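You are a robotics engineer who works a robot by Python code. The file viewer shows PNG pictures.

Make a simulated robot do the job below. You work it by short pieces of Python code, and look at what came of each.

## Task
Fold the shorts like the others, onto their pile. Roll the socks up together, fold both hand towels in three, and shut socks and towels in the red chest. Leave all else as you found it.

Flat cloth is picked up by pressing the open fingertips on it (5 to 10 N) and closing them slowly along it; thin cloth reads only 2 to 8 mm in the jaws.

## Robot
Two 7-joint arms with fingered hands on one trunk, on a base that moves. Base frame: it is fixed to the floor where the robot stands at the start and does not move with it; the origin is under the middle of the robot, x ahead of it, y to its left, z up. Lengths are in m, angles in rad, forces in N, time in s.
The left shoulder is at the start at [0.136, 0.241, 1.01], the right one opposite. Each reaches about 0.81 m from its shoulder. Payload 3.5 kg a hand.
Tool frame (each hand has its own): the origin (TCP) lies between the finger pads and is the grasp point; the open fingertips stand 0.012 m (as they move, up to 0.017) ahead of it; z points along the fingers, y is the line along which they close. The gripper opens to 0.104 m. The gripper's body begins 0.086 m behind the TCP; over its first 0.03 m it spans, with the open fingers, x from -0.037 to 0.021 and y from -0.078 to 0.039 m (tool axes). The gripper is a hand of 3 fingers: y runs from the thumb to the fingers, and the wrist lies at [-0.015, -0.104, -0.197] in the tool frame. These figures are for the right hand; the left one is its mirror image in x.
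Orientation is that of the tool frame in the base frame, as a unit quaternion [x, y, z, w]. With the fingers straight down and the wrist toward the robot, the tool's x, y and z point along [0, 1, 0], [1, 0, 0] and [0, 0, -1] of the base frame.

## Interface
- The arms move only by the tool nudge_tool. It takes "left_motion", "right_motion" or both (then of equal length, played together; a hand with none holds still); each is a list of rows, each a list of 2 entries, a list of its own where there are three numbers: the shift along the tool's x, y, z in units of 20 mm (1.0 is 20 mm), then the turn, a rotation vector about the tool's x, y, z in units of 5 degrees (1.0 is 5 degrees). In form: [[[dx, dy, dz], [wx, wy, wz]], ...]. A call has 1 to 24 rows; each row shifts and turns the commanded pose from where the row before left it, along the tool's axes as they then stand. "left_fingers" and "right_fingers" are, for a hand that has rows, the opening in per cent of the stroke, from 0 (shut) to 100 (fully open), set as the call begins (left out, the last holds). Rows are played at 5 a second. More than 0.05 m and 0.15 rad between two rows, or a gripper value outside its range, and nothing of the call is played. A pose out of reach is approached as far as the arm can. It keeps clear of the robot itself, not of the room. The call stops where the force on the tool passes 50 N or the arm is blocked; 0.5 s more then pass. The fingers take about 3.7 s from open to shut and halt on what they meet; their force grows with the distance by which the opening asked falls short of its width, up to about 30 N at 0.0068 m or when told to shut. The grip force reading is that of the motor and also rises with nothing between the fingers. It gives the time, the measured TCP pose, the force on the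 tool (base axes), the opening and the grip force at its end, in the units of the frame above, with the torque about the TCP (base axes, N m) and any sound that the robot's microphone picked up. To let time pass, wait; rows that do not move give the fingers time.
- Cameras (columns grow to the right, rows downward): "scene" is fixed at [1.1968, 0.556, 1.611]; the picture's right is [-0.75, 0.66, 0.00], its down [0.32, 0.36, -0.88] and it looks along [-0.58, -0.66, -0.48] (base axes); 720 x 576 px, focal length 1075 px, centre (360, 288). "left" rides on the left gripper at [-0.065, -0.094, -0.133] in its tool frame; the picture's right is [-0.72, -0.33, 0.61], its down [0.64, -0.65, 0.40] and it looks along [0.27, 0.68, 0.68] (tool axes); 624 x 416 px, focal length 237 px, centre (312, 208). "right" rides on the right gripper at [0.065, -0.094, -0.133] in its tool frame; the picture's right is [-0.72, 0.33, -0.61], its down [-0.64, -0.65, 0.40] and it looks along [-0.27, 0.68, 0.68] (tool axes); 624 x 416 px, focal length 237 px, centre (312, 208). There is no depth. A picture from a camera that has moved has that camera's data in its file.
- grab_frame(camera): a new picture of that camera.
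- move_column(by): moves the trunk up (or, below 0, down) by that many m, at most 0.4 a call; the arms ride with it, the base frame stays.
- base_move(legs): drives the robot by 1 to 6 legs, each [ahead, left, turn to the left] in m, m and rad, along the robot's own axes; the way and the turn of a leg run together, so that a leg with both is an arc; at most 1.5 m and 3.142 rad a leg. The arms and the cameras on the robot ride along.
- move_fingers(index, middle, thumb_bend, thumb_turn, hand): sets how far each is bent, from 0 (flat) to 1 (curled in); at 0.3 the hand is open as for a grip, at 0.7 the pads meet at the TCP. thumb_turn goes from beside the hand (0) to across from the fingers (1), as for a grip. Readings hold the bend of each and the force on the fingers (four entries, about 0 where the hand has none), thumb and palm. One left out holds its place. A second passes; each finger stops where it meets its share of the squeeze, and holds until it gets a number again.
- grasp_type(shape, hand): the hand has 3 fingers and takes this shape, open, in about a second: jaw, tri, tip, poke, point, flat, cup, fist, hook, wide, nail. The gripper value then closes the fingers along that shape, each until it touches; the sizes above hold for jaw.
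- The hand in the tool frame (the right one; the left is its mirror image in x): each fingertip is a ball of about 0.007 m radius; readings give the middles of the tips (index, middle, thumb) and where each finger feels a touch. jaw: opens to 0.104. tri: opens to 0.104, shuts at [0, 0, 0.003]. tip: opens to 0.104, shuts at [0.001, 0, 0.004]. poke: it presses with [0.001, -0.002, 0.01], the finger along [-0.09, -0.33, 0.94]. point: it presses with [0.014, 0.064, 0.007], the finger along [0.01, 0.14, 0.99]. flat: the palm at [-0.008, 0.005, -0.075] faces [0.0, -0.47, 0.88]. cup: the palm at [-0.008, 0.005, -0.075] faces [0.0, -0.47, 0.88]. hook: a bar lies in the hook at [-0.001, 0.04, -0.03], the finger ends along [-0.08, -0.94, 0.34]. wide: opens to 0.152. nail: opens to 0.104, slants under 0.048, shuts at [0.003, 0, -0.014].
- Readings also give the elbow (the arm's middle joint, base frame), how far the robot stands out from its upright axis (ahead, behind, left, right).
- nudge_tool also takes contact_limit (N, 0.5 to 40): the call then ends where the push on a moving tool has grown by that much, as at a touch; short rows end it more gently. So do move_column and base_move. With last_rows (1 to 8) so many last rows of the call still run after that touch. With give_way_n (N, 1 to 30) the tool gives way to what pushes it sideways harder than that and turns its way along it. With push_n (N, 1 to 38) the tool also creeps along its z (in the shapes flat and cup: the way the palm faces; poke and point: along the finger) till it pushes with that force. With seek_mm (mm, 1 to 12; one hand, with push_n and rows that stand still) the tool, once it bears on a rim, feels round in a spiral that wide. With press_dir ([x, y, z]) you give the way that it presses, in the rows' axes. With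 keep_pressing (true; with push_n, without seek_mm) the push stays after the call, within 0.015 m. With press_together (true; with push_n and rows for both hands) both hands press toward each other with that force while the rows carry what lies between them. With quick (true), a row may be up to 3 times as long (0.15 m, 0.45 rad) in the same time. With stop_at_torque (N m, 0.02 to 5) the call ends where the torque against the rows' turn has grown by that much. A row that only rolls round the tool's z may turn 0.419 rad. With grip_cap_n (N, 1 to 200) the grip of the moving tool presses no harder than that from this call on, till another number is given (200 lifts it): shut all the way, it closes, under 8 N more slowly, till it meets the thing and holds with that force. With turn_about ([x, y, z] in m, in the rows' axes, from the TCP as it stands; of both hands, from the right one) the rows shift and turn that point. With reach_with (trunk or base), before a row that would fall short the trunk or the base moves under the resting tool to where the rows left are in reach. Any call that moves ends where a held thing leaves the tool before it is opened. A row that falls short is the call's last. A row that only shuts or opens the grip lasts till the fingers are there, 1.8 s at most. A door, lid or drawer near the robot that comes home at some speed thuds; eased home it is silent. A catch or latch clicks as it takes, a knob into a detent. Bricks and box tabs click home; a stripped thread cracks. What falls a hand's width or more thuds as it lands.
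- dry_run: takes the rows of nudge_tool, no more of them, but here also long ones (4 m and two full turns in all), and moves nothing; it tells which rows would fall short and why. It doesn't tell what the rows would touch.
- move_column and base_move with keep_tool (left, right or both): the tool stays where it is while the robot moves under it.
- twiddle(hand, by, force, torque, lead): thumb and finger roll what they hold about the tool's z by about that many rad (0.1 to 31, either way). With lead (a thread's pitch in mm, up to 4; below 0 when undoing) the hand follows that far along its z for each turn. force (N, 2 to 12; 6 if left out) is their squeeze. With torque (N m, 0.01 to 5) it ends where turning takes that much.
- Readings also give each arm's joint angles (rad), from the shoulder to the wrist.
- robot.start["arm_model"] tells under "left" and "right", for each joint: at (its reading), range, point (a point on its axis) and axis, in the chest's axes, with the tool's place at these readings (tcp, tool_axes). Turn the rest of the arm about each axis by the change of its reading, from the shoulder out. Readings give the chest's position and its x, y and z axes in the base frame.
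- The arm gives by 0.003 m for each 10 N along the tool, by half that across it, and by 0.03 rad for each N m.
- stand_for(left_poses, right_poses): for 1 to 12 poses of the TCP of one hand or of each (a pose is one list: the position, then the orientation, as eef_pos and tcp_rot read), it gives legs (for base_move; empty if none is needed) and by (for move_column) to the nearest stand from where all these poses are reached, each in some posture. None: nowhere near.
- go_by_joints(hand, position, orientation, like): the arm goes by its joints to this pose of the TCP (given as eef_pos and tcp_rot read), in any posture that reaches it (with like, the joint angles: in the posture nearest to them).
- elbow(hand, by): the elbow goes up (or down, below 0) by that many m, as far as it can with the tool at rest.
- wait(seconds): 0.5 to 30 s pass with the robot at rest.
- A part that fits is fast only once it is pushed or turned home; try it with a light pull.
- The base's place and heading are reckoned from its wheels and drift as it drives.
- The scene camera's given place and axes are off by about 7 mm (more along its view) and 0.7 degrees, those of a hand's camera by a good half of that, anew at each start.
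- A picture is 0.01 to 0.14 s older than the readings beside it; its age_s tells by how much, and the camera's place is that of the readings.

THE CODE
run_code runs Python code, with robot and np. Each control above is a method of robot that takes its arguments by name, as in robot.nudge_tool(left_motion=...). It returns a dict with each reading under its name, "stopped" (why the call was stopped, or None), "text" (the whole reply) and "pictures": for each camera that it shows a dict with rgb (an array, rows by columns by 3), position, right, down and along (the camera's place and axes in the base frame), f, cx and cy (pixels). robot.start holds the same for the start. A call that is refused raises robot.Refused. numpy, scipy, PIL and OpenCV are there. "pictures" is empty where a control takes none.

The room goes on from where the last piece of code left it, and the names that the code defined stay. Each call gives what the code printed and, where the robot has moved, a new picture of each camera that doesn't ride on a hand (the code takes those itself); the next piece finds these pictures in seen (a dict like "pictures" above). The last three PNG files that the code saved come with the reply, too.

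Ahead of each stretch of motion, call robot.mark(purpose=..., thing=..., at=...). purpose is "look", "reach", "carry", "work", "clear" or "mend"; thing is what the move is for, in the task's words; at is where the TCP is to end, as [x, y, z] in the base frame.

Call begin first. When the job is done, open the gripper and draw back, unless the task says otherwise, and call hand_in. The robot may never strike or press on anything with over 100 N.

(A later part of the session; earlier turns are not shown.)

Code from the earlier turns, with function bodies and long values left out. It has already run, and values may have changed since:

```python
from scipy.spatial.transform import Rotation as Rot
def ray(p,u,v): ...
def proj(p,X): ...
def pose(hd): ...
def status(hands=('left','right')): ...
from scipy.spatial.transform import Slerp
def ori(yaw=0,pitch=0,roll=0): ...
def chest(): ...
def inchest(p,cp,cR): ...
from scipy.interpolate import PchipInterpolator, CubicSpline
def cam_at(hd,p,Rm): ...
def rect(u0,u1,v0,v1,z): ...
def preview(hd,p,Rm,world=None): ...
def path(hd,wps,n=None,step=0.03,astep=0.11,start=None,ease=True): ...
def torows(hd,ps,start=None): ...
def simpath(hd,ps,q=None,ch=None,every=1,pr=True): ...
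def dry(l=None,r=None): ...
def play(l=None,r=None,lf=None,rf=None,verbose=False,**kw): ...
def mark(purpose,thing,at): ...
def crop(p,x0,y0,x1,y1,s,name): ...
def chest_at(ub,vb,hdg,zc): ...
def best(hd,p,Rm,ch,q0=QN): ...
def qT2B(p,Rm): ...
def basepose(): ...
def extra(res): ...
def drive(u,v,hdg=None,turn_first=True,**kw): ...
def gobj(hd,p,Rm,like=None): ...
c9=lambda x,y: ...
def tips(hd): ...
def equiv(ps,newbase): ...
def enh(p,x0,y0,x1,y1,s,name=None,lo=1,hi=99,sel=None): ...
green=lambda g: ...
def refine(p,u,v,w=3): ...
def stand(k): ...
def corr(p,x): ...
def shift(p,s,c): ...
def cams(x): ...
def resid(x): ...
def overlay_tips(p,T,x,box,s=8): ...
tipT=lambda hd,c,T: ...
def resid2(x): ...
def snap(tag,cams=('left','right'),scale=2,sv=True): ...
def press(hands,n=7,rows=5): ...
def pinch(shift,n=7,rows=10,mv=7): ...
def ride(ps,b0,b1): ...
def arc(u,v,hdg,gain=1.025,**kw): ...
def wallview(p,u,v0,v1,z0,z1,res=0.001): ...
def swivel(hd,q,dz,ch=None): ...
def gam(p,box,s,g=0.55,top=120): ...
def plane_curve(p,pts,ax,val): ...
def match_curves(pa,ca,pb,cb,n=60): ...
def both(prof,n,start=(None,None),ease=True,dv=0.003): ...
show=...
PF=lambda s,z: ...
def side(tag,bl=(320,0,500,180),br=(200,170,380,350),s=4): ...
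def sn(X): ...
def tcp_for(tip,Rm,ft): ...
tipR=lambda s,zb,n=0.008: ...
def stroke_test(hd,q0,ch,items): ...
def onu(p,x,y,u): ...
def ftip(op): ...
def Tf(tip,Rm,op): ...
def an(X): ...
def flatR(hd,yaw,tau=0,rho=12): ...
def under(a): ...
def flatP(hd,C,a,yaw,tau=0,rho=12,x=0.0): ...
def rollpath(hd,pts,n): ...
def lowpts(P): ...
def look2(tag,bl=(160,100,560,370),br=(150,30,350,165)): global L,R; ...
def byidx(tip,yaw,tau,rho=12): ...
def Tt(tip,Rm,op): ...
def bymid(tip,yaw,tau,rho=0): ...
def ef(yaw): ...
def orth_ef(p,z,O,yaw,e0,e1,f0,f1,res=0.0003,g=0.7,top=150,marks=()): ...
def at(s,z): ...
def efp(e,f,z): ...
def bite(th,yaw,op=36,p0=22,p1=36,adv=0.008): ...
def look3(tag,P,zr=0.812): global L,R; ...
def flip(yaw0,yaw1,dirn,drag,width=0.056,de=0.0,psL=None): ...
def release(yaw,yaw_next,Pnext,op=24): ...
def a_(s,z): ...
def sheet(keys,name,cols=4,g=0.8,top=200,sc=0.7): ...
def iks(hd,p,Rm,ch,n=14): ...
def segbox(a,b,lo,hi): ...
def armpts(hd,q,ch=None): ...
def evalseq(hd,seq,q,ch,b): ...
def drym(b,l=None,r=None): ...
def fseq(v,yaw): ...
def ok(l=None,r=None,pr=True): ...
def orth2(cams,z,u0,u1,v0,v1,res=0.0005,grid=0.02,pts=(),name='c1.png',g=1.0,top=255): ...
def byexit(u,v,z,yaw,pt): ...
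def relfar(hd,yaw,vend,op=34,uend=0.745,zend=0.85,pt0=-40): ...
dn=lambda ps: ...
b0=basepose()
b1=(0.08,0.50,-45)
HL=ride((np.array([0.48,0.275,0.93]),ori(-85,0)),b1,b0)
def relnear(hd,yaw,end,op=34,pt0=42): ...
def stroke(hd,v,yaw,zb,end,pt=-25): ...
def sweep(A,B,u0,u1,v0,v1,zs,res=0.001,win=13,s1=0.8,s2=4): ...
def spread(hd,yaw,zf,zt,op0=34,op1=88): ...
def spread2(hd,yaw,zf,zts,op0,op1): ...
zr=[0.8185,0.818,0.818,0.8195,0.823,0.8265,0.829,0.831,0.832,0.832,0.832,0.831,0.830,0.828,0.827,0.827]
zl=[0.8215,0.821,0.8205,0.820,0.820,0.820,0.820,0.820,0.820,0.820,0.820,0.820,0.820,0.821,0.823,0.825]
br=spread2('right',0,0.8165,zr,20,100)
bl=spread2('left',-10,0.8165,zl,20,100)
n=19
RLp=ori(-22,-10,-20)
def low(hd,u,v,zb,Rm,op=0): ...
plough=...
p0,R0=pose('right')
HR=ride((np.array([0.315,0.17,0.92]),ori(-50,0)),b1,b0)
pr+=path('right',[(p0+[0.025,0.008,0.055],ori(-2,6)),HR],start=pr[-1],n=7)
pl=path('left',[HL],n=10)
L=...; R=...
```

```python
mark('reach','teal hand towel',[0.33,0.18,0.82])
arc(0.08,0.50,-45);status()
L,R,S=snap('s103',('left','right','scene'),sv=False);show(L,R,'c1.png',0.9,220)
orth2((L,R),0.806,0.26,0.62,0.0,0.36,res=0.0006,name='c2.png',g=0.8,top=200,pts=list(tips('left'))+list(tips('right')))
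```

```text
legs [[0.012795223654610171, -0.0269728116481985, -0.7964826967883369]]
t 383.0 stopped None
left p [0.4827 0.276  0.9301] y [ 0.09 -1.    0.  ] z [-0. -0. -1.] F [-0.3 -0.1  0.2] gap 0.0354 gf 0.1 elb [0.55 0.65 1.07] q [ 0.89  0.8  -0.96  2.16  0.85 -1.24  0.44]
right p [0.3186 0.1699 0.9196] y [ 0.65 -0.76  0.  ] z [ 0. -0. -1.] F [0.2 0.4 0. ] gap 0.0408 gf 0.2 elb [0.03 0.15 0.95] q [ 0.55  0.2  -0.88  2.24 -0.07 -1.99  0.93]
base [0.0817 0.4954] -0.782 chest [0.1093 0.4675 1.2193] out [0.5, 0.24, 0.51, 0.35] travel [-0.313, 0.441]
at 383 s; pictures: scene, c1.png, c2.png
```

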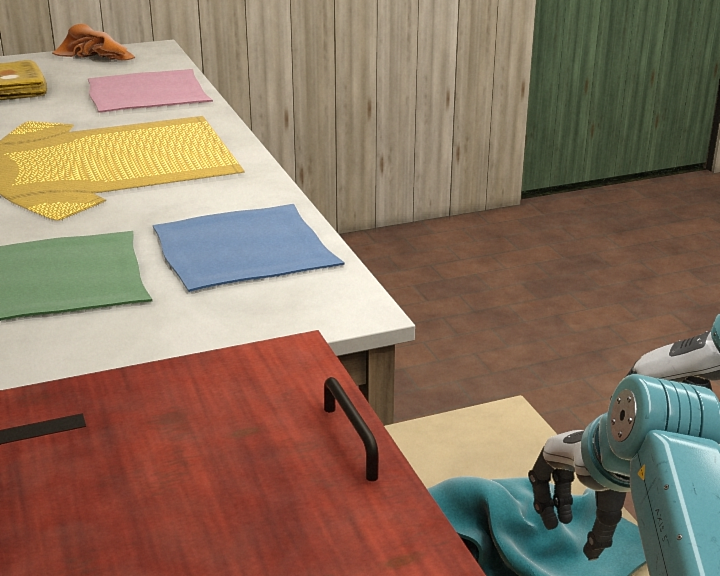

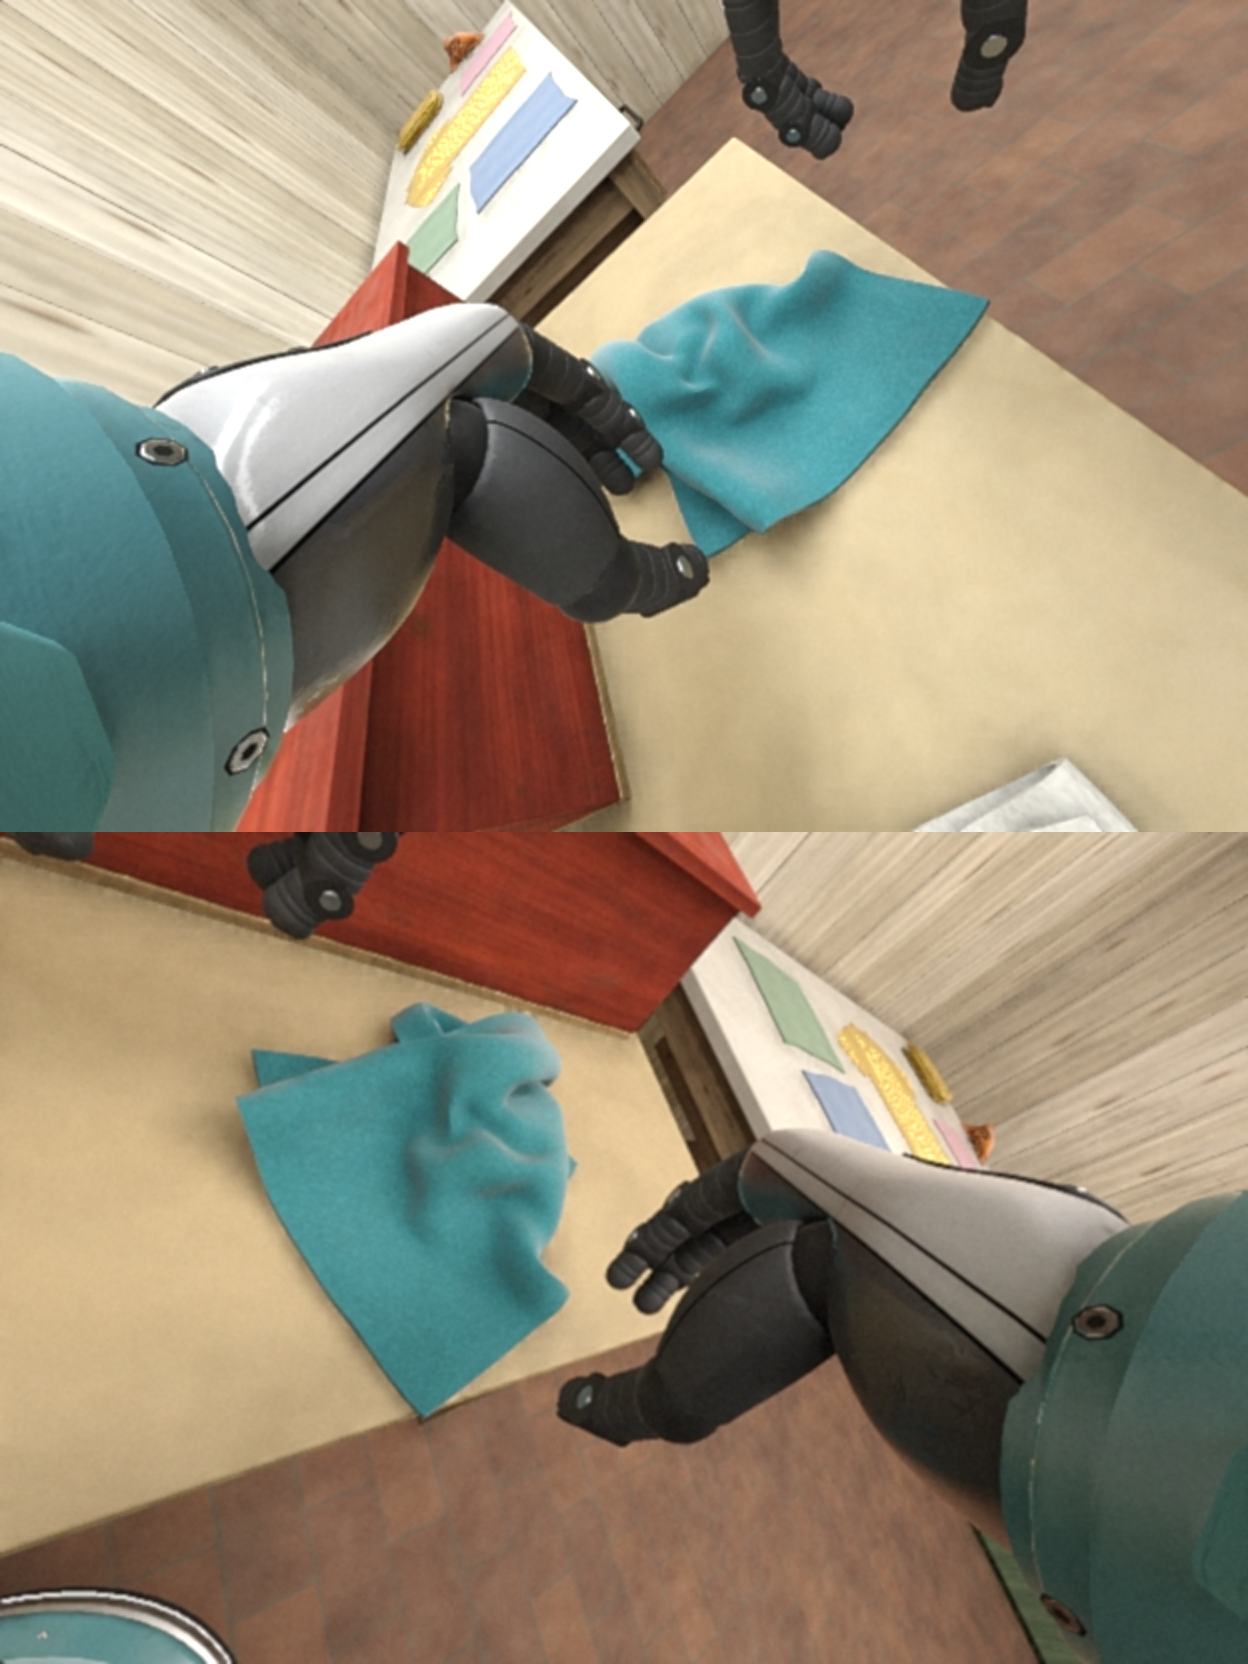

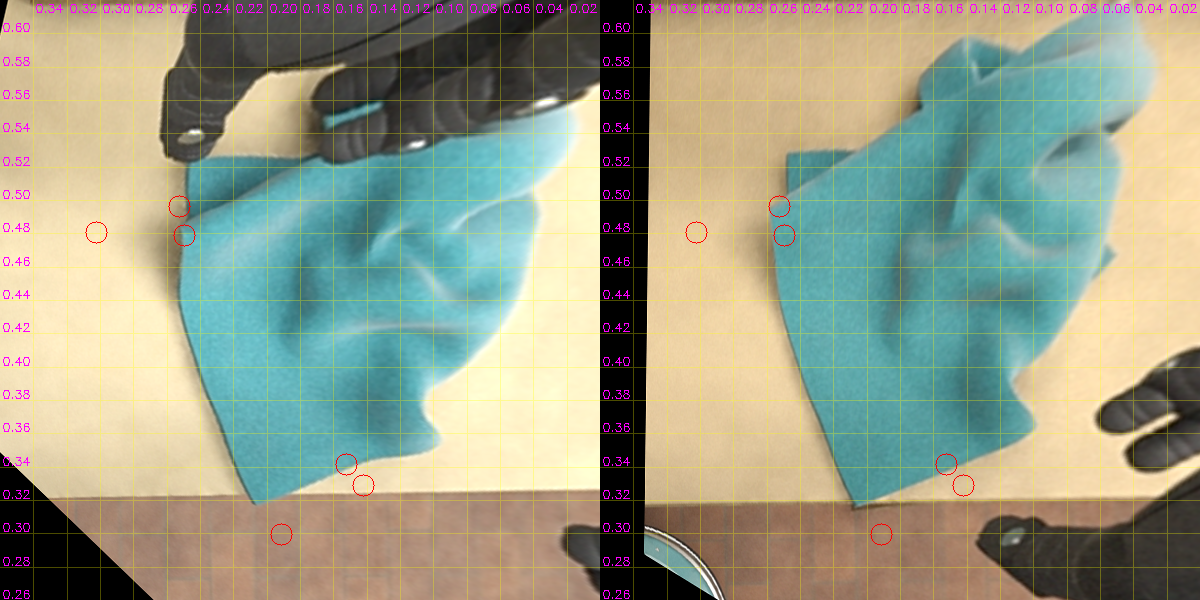

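```python
H,Sc=sweep(L,R,0.32,0.54,0.08,0.28,np.arange(0.795,0.87,0.001),win=17)
for u in np.arange(0.53,0.33,-0.015):
    r=int((0.54-u)/0.001);print(round(u,3),' '.join('%.3f(%.1f)'%(H[r,c],Sc[r,c]) for c in range(40,160,15)))
print([round(0.28-c*0.001,3) for c in range(40,160,15)])
op=30;RR0=ori(-70,0)
pr_=Tt([0.350,0.2135,0.8],RR0,op);pr_[2]=0.822
pr=path('right',[(pr_+[-0.006,0,0.035],ori(-64,0)),(pr_,RR0)],n=8)
if ok(None,pr):
    mark('reach','teal hand towel',pr_);play(r=pr,rf=op);status(['right'])
    L,R=snap('s104',sv=False)
    orth2((L,R),0.804,0.28,0.44,0.10,0.28,res=0.0003,name='c2.png',g=0.8,top=200,pts=list(tips('right')))
```

```text
0.53 0.845(0.4) 0.814(0.6) 0.827(0.8) 0.864(0.5) 0.864(0.3) 0.820(0.2) 0.813(0.4) 0.869(0.3)
0.515 0.804(0.4) 0.812(0.7) 0.813(0.4) 0.834(0.6) 0.861(0.4) 0.799(0.3) 0.842(0.3) 0.869(0.5)
0.5 0.868(0.5) 0.836(0.5) 0.831(0.2) 0.807(0.4) 0.868(0.6) 0.866(0.4) 0.860(0.2) 0.817(0.3)
0.485 0.834(0.7) 0.869(0.6) 0.836(0.4) 0.854(0.5) 0.848(0.6) 0.859(0.8) 0.856(0.3) 0.813(0.5)
0.47 0.844(0.3) 0.821(0.2) 0.807(0.3) 0.819(0.4) 0.844(0.8) 0.852(0.6) 0.854(0.7) 0.855(0.5)
0.455 0.864(0.7) 0.821(0.3) 0.808(0.3) 0.819(0.8) 0.811(0.9) 0.795(0.6) 0.858(0.8) 0.852(0.7)
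0.44 0.797(0.6) 0.807(0.5) 0.806(0.6) 0.819(0.7) 0.811(0.8) 0.864(0.8) 0.864(0.7) 0.864(0.7)
0.425 0.799(0.9) 0.806(0.7) 0.805(0.7) 0.808(0.8) 0.820(0.6) 0.826(0.5) 0.852(0.5) 0.807(0.4)
0.41 0.801(0.9) 0.807(0.6) 0.822(0.6) 0.805(0.8) 0.806(0.6) 0.816(0.5) 0.860(0.6) 0.847(0.8)
0.395 0.799(0.9) 0.795(0.7) 0.803(0.7) 0.805(0.5) 0.804(0.5) 0.856(0.5) 0.835(0.7) 0.833(0.8)
0.38 0.800(0.9) 0.799(0.9) 0.804(0.7) 0.803(0.6) 0.869(0.6) 0.855(0.6) 0.837(0.8) 0.834(0.7)
0.365 0.795(0.9) 0.801(0.9) 0.805(0.8) 0.803(0.7) 0.802(0.7) 0.802(0.6) 0.831(0.8) 0.827(0.7)
0.35 0.805(0.8) 0.796(0.9) 0.795(0.9) 0.803(0.6) 0.803(0.7) 0.803(0.7) 0.804(0.9) 0.807(0.8)
0.335 0.795(0.5) 0.795(0.8) 0.795(0.9) 0.803(0.5) 0.803(0.9) 0.804(0.9) 0.803(0.9) 0.804(0.8)
[0.24, 0.225, 0.21, 0.195, 0.18, 0.165, 0.15, 0.135]
every row is in reach
>> right joints allow a turn about the tool's z of: [0.349, -4.189]
t 385.0 stopped None
right p [0.3576 0.1925 0.8216] y [ 0.34 -0.94  0.  ] z [ 0. -0. -1.] F [-0.   0.6  0.6] gap 0.0313 gf 0.0 elb [0.05 0.21 0.94] q [ 0.46  0.02 -0.99  1.8  -0.36 -1.85  1.3 ]
base [0.0817 0.4954] -0.784 chest [0.1095 0.4675 1.2198] out [0.5, 0.24, 0.52, 0.31] travel [-0.313, 0.441]
at 385 s; pictures: scene, c2.png
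```

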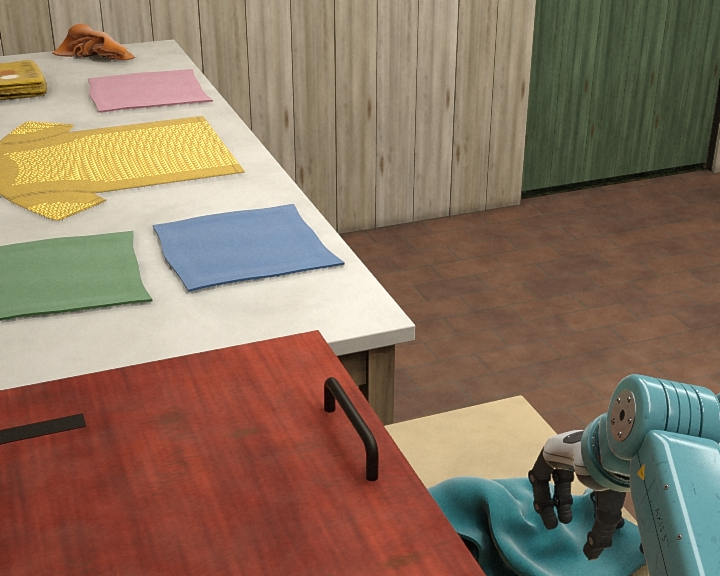

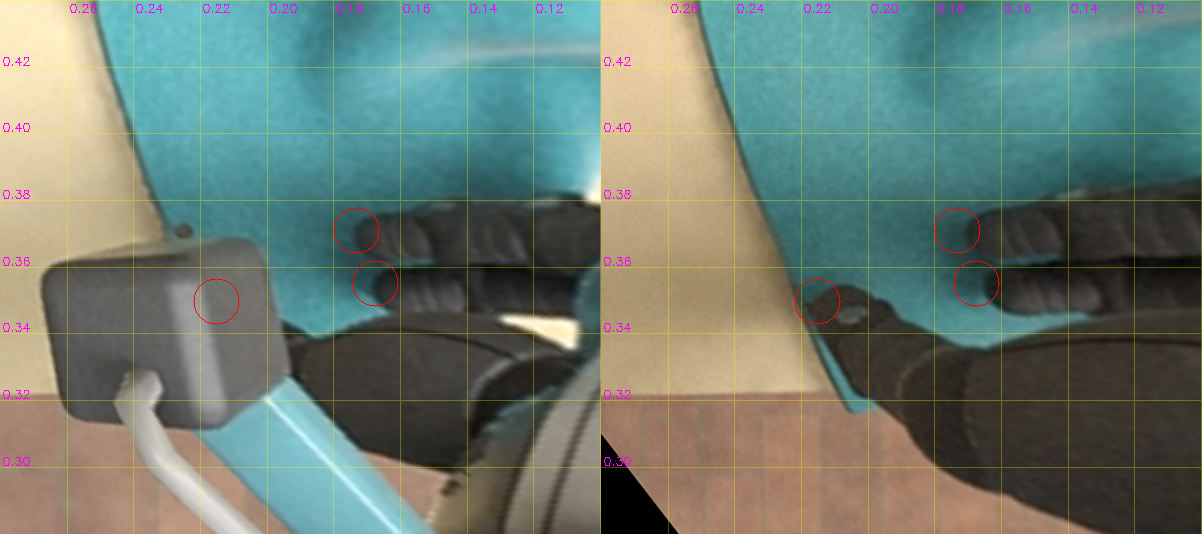

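```python
mark('work','teal hand towel',[0.363,0.178,0.815])
press(['right'],6,5);pinch({'right':0.0156},n=6,rows=8,mv=6);status(['right'])
p0,R0=pose('right')
pr=path('right',[(p0+[-0.004,0.004,0.03],R0),(np.array([0.335,0.195,0.885]),ori(-64,0)),(np.array([0.315,0.205,0.905]),ori(-58,0))],n=10)
pl=path('left',[(np.array([0.505,0.262,0.88]),ori(-90,0))],n=10)
if ok(pl,pr):
    mark('work','teal hand towel',pr[-1][0]);play(pl,pr,lf=30);status()
    L,R=snap('s105',sv=False);show(L,R,'c1.png',0.9,220)
    orth2((L,R),0.804,0.26,0.62,0.0,0.36,res=0.0006,name='c2.png',g=0.8,top=200,pts=list(tips('left'))+list(tips('right')))
```

```text
>> right joints allow a turn about the tool's z of: [0.349, -4.189]
>> right joints allow a turn about the tool's z of: [0.349, -4.363]
t 388.1 stopped None
right p [0.3641 0.1774 0.8157] y [ 0.34 -0.94  0.  ] z [ 0.01  0.   -1.  ] F [0.7 1.8 6.7] gap 0.0 gf 14.2 elb [0.05 0.21 0.94] q [ 0.47  0.03 -0.96  1.76 -0.34 -1.8   1.29]
base [0.0817 0.4954] -0.784 chest [0.1094 0.4679 1.2198] out [0.5, 0.24, 0.52, 0.31] travel [-0.313, 0.441]
every row is in reach
>> left joints allow a turn about the tool's z of: [3.142, -1.396] | right joints allow a turn about the tool's z of: [0.0, -4.887]
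t 391.2 stopped None
left p [0.5037 0.2618 0.8803] y [-0. -1.  0.] z [-0. -0. -1.] F [-0.2 -0.3 -0.6] gap 0.0296 gf 0.1 elb [0.55 0.64 1.06] q [ 0.85  0.78 -1.    1.96  0.9  -1.07  0.21]
right p [0.3142 0.2045 0.9026] y [ 0.53 -0.85 -0.  ] z [-0.01 -0.   -1.  ] F [ 0.4  0.1 -0.1] gap 0.0 gf 13.8 elb [0.03 0.24 0.93] q [ 0.35 -0.   -0.88  2.2  -0.44 -2.01  0.86]
base [0.0817 0.4954] -0.784 chest [0.1095 0.4675 1.2197] out [0.52, 0.24, 0.51, 0.3] travel [-0.313, 0.441]
at 391 s; pictures: scene, c1.png, c2.png
```

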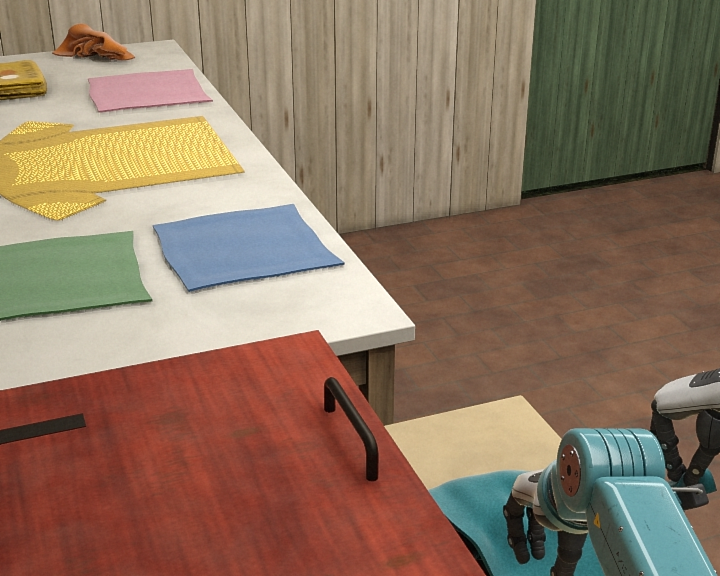

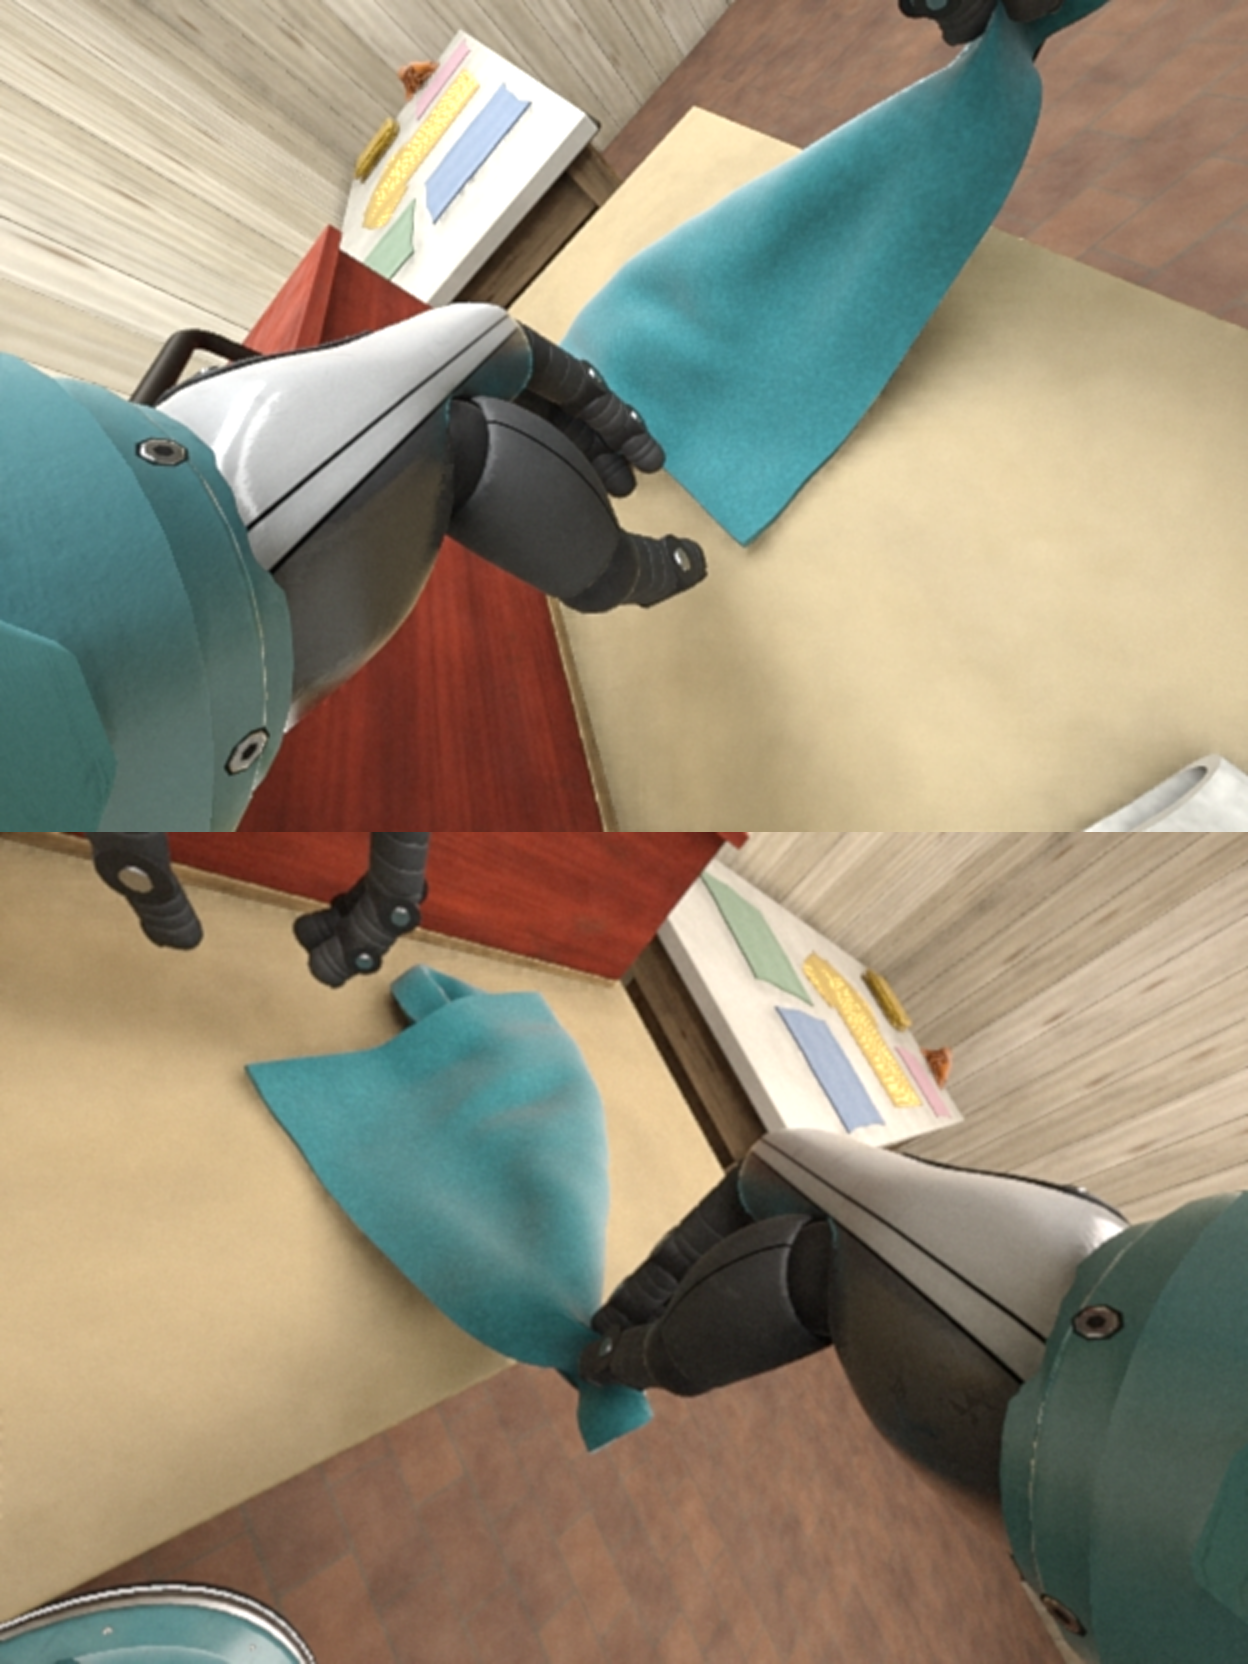

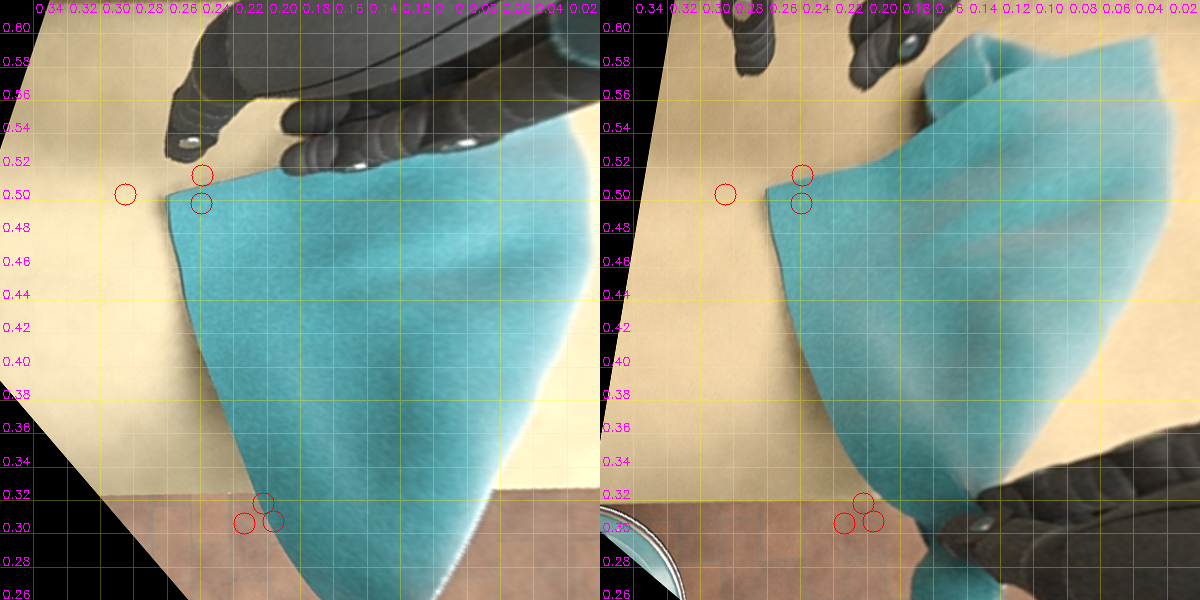

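```python
op=30;RL0=ori(-80,0)
pl_=Tt([0.473,0.2485,0.8],RL0,op);pl_[2]=0.821
pl=path('left',[(pl_+[0.004,0.006,0.025],ori(-83,0)),(pl_,RL0)],n=6)
if ok(pl,None):
    mark('reach','teal hand towel',pl_);play(l=pl);status(['left'])
    L,R=snap('s106',sv=False)
    orth2((L,R),0.804,0.40,0.56,0.14,0.30,res=0.0003,name='c2.png',g=0.8,top=200,pts=list(tips('left')))
```

```text
every row is in reach
>> left joints allow a turn about the tool's z of: [3.142, -1.745]
t 393.5 stopped None
left p [0.4783 0.2254 0.8218] y [ 0.18 -0.98 -0.  ] z [ 0.  0. -1.] F [-0.2  0.7 -1. ] gap 0.0296 gf 0.1 elb [0.52 0.61 1.01] q [ 0.76  0.58 -1.05  1.84  0.56 -1.08  0.46]
base [0.0817 0.4954] -0.784 chest [0.1095 0.4675 1.2197] out [0.54, 0.24, 0.46, 0.3] travel [-0.313, 0.441]
at 394 s; pictures: scene, c2.png
```

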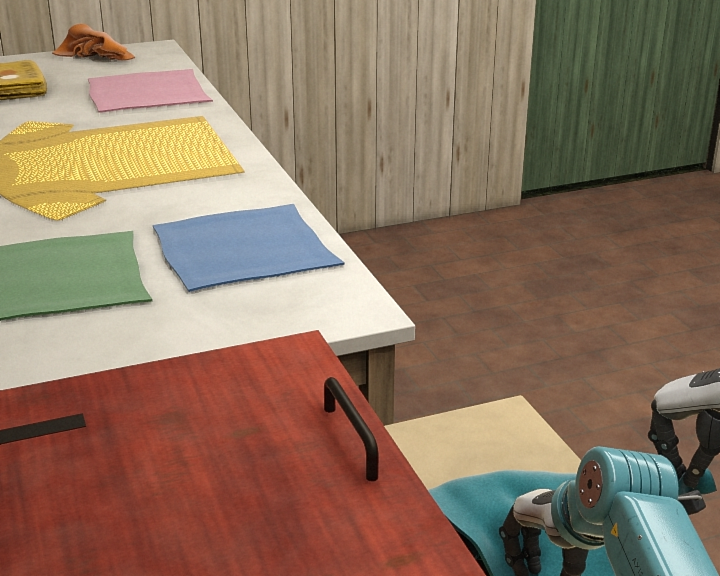

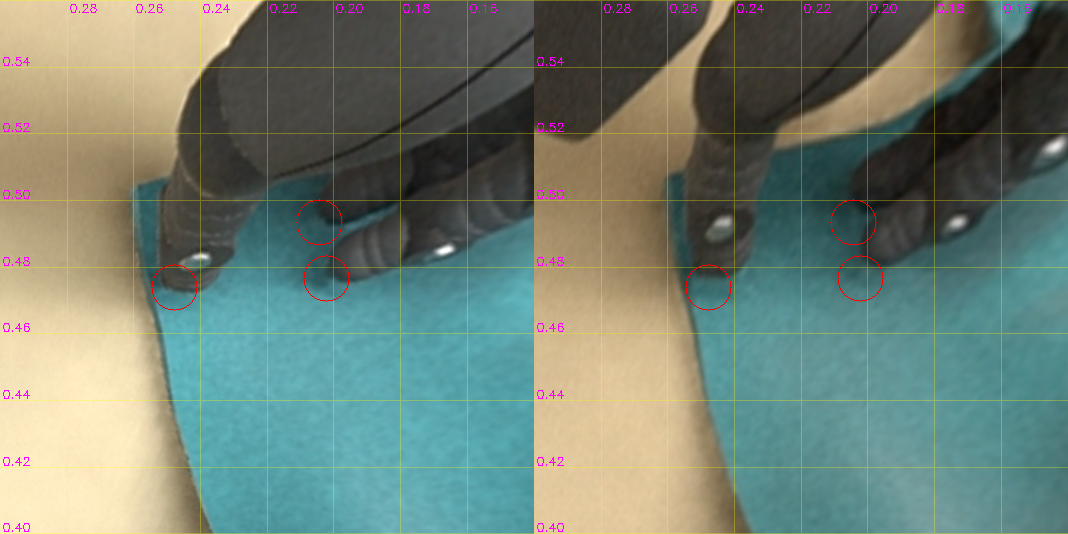

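```python
mark('work','teal hand towel',[0.48,0.21,0.815])
press(['left'],6,5);pinch({'left':0.0156},n=6,rows=8,mv=6);status(['left'])
def pair(c,yaw,pt,w=0.196,toe=6):
    d=np.array([-np.sin(np.radians(yaw)),np.cos(np.radians(yaw)),0])*w/2;c=np.array(c,float)
    return (c+d,ori(yaw-toe,pt)),(c-d,ori(yaw+toe,pt))
def path2(W,n):
    # both hands along common waypoints with a common timing
    pl0,pr0=pose('left'),pose('right');Wl=[pl0]+[w[0] for w in W];Wr=[pr0]+[w[1] for w in W]
    seg=[]
    for i in range(1,len(Wl)):
        seg.append(max(max(np.linalg.norm(X[i][0]-X[i-1][0])/0.03,Rot.from_matrix(X[i-1][1].T@X[i][1]).magnitude()/0.11) for X in (Wl,Wr))+1e-6)
    s=np.r_[0,np.cumsum(seg)]
    w=np.minimum(1,np.minimum(np.arange(1,n+1),np.arange(n,0,-1))/max(1.,n/6.+0.5));t=np.clip(np.cumsum(w)/w.sum()*s[-1],0,s[-1])
    out=[]
    for X in (Wl,Wr):
        pp=PchipInterpolator(s,np.array([x[0] for x in X]))(t);rr=Slerp(s,Rot.from_matrix(np.array([x[1] for x in X])))(t).as_matrix();out.append(list(zip(pp,rr)))
    return out
W=[pair([0.405,0.195,0.925],-78,4,0.185,11),pair([0.42,0.165,1.06],-58,30,0.195,8),pair([0.434,0.14,1.30],-45,62,0.196,6)]
pl,pr=path2(W,24)
print([round(np.linalg.norm(a[0]-b[0]),3) for a,b in zip(pl,pr)])
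if ok(pl,pr):
    mark('carry','teal hand towel',pr[-1][0]);play(pl,pr);status()
    L,R,S=snap('s107',('left','right','scene'),sv=False);show(L,R,'c1.png',0.9,220)
```

```text
>> left joints allow a turn about the tool's z of: [2.967, -1.571]
>> left joints allow a turn about the tool's z of: [2.094, -1.396]
t 397.1 stopped None
left p [0.481  0.209  0.8144] y [ 0.18 -0.98  0.  ] z [ 0. -0. -1.] F [-0.9  0.5  7.3] gap 0.0 gf 13.7 elb [0.51 0.59 1.01] q [ 0.77  0.53 -1.06  1.75  0.56 -1.05  0.43]
base [0.0817 0.4954] -0.784 chest [0.1091 0.4679 1.2197] out [0.54, 0.24, 0.44, 0.3] travel [-0.313, 0.441]
[np.float64(0.187), np.float64(0.184), np.float64(0.182), np.float64(0.181), np.float64(0.182), np.float64(0.185), np.float64(0.188), np.float64(0.19), np.float64(0.191), np.float64(0.192), np.float64(0.193), np.float64(0.194), np.float64(0.195), np.float64(0.196), np.float64(0.197), np.float64(0.198), np.float64(0.198), np.float64(0.199), np.float64(0.199), np.float64(0.199), np.float64(0.198), np.float64(0.197), np.float64(0.196), np.float64(0.196)]
every row is in reach
>> left joints allow a turn about the tool's z of: [4.887, -1.222] | right joints allow a turn about the tool's z of: [1.222, -4.887]
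t 402.9 stopped None
left p [0.5027 0.2098 1.2952] y [ 0.3  -0.37  0.88] z [ 0.56 -0.68 -0.47] F [-5.9  1.5 -0.6] gap 0.0 gf 14.3 elb [0.55 0.5  1.11] q [ 1.23  0.39 -0.76  2.43 -0.1  -1.66  0.82]
right p [0.3659 0.0692 1.2995] y [ 0.36 -0.3   0.88] z [ 0.69 -0.55 -0.47] F [-1.7  0.4 -3.3] gap 0.0 gf 14.4 elb [0.1  0.07 1.07] q [ 1.08  0.22 -0.58  2.43 -0.16 -1.62  0.57]
base [0.0817 0.4954] -0.784 chest [0.1095 0.4674 1.2195] out [0.52, 0.24, 0.41, 0.36] travel [-0.313, 0.441]
at 403 s; pictures: scene, c1.png
```

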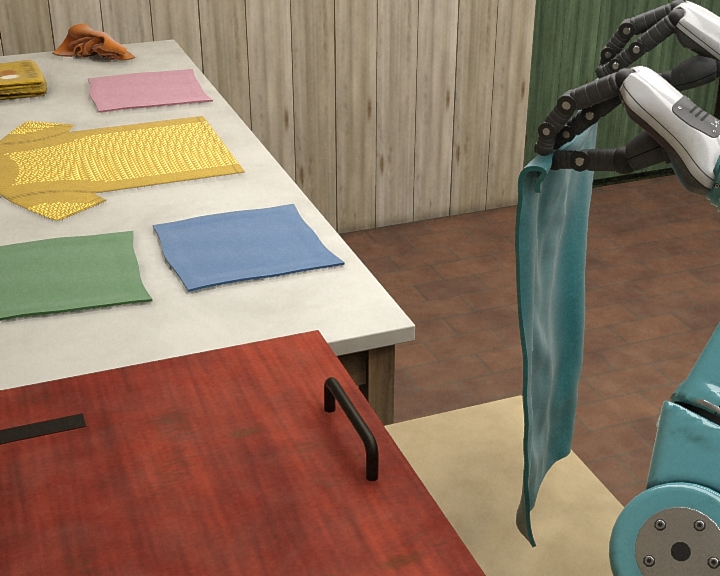

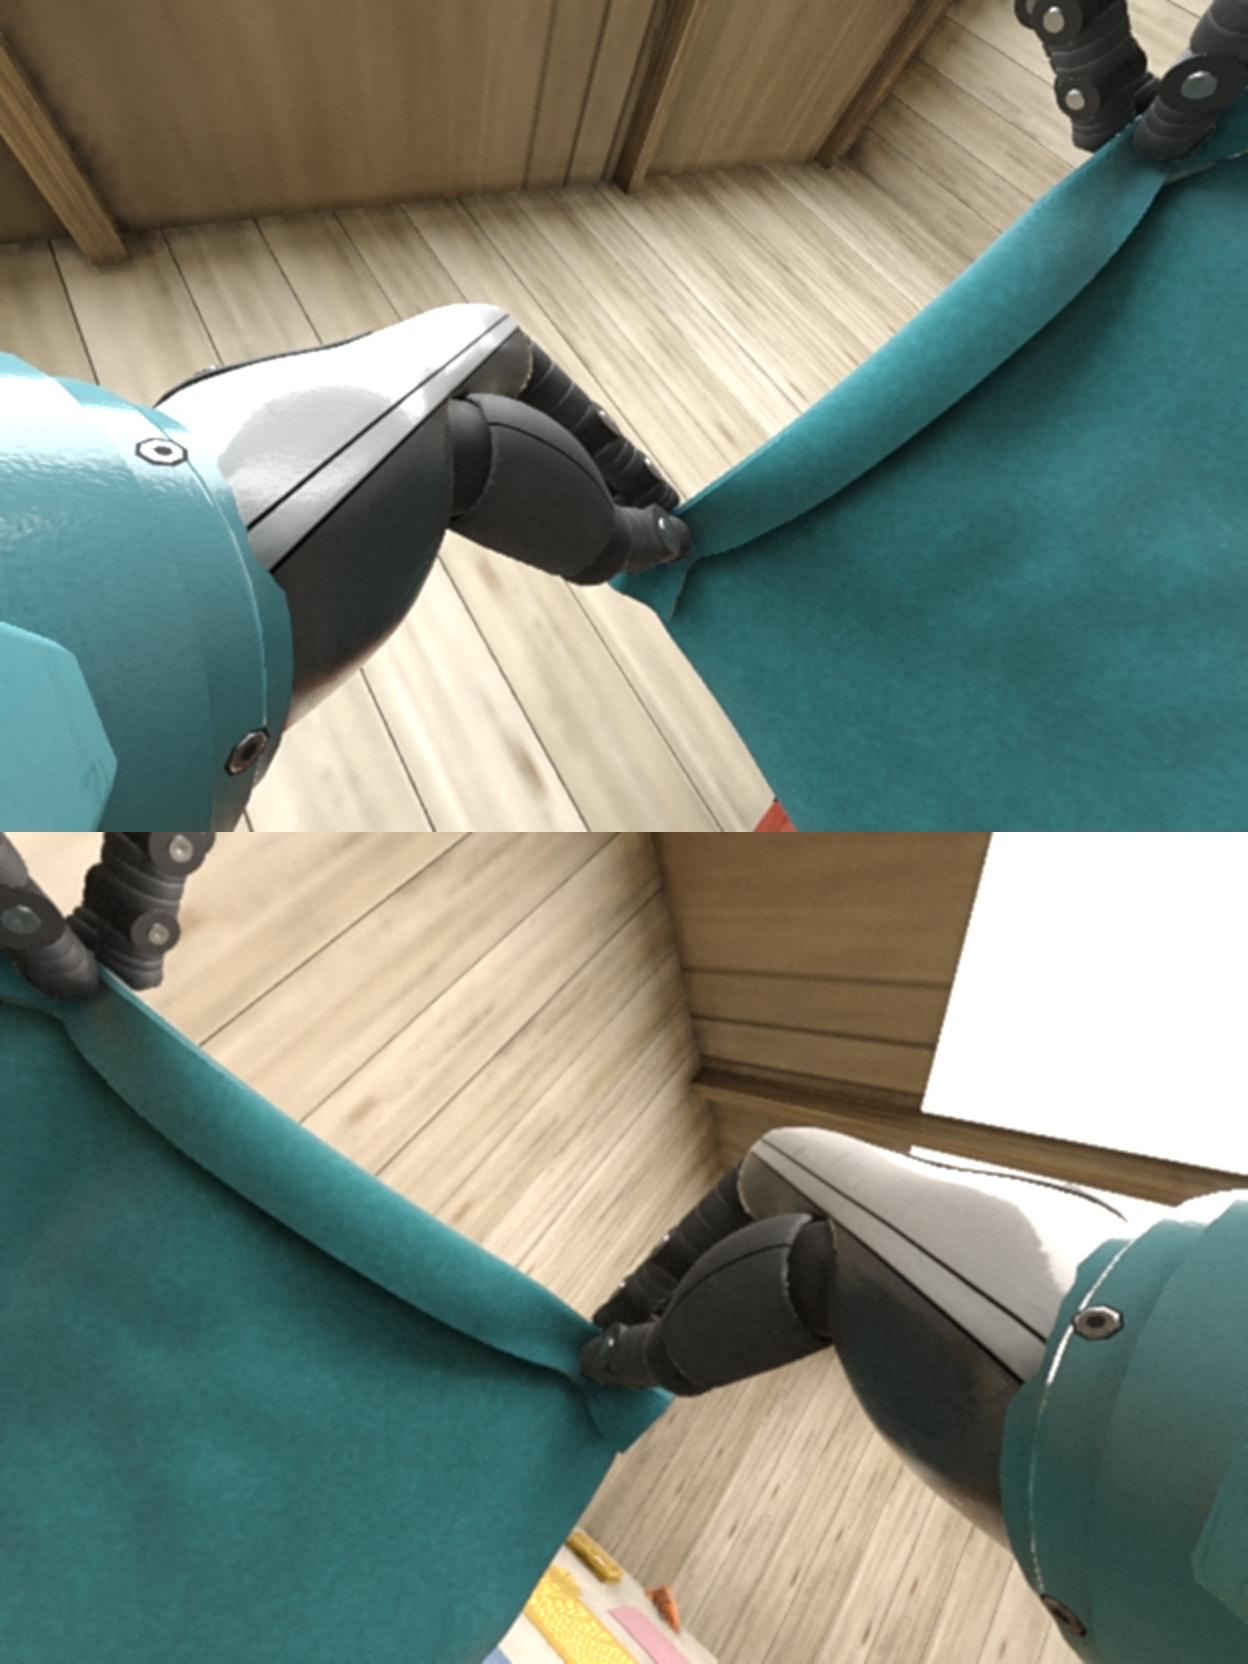

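```python
def onplane(c,x,y,p0,nrm):
    o,d=ray(c,x,y);return o+d*np.dot(np.array(p0)-o,nrm)/np.dot(d,nrm)
print(proj(S,np.array([pose('left')[0],pose('right')[0]]))[0])
e=np.array([0.707,0.707,0]);c0=(pose('left')[0]+pose('right')[0])/2
for nm,(x,y),off in (('bl',(535,546),0.135),('br',(571,451),-0.135),('tl',(524,168),0.135)):
    print(nm,onplane(S,x,y,c0+e*off,e).round(3))
b2=(0.075,0.845,0);bb=basepose()
for s in np.linspace(0,1,6):
    bs=[bb[i]+(b2[i]-bb[i])*s for i in range(3)];print(round(s,1),ride((np.array([0.55,0.22,0.87]),np.eye(3)),bb,bs)[0].round(3))
```

```text
[[539.3137 138.2023]
 [591.0739  66.101 ]]
bl [0.502 0.263 0.903]
br [0.327 0.056 0.818]
tl [0.53  0.235 1.283]
0.0 [0.55 0.22 0.87]
0.2 [0.586 0.366 0.87 ]
0.4 [0.609 0.518 0.87 ]
0.6 [0.62  0.672 0.87 ]
0.8 [0.617 0.827 0.87 ]
1.0 [0.601 0.981 0.87 ]
at 403 s; pictures: none, as the robot has not moved
```

```python
mark('carry','teal hand towel',[0.54,0.75,1.30])
arc(0.04,0.845,0);status()
L,R,S=snap('s108',('left','right','scene'),sv=False);show(L,R,'c1.png',0.9,220)
```

```text
legs [[-0.18093907677483584, 0.32307099999296884, 0.7839154666091113]]
t 405.7 stopped None
left p [0.5299 0.9403 1.2951] y [ 0.47 -0.06  0.88] z [ 0.87 -0.1  -0.47] F [-5.2 -3.  -0.2] gap 0.0 gf 13.6 elb [0.36 1.18 1.11] q [ 1.23  0.38 -0.76  2.43 -0.1  -1.66  0.82]
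right p [0.5309 0.7446 1.2997] y [0.47 0.04 0.88] z [ 0.88  0.08 -0.47] F [-1.6 -0.7 -3.2] gap 0.0 gf 14.1 elb [0.35 0.56 1.07] q [ 1.08  0.22 -0.58  2.43 -0.16 -1.62  0.57]
base [0.0249 0.85  ] -0.009 chest [0.0691 0.85   1.2195] out [0.52, 0.24, 0.41, 0.36] travel [-0.314, 0.441]
at 406 s; pictures: scene, c1.png
```

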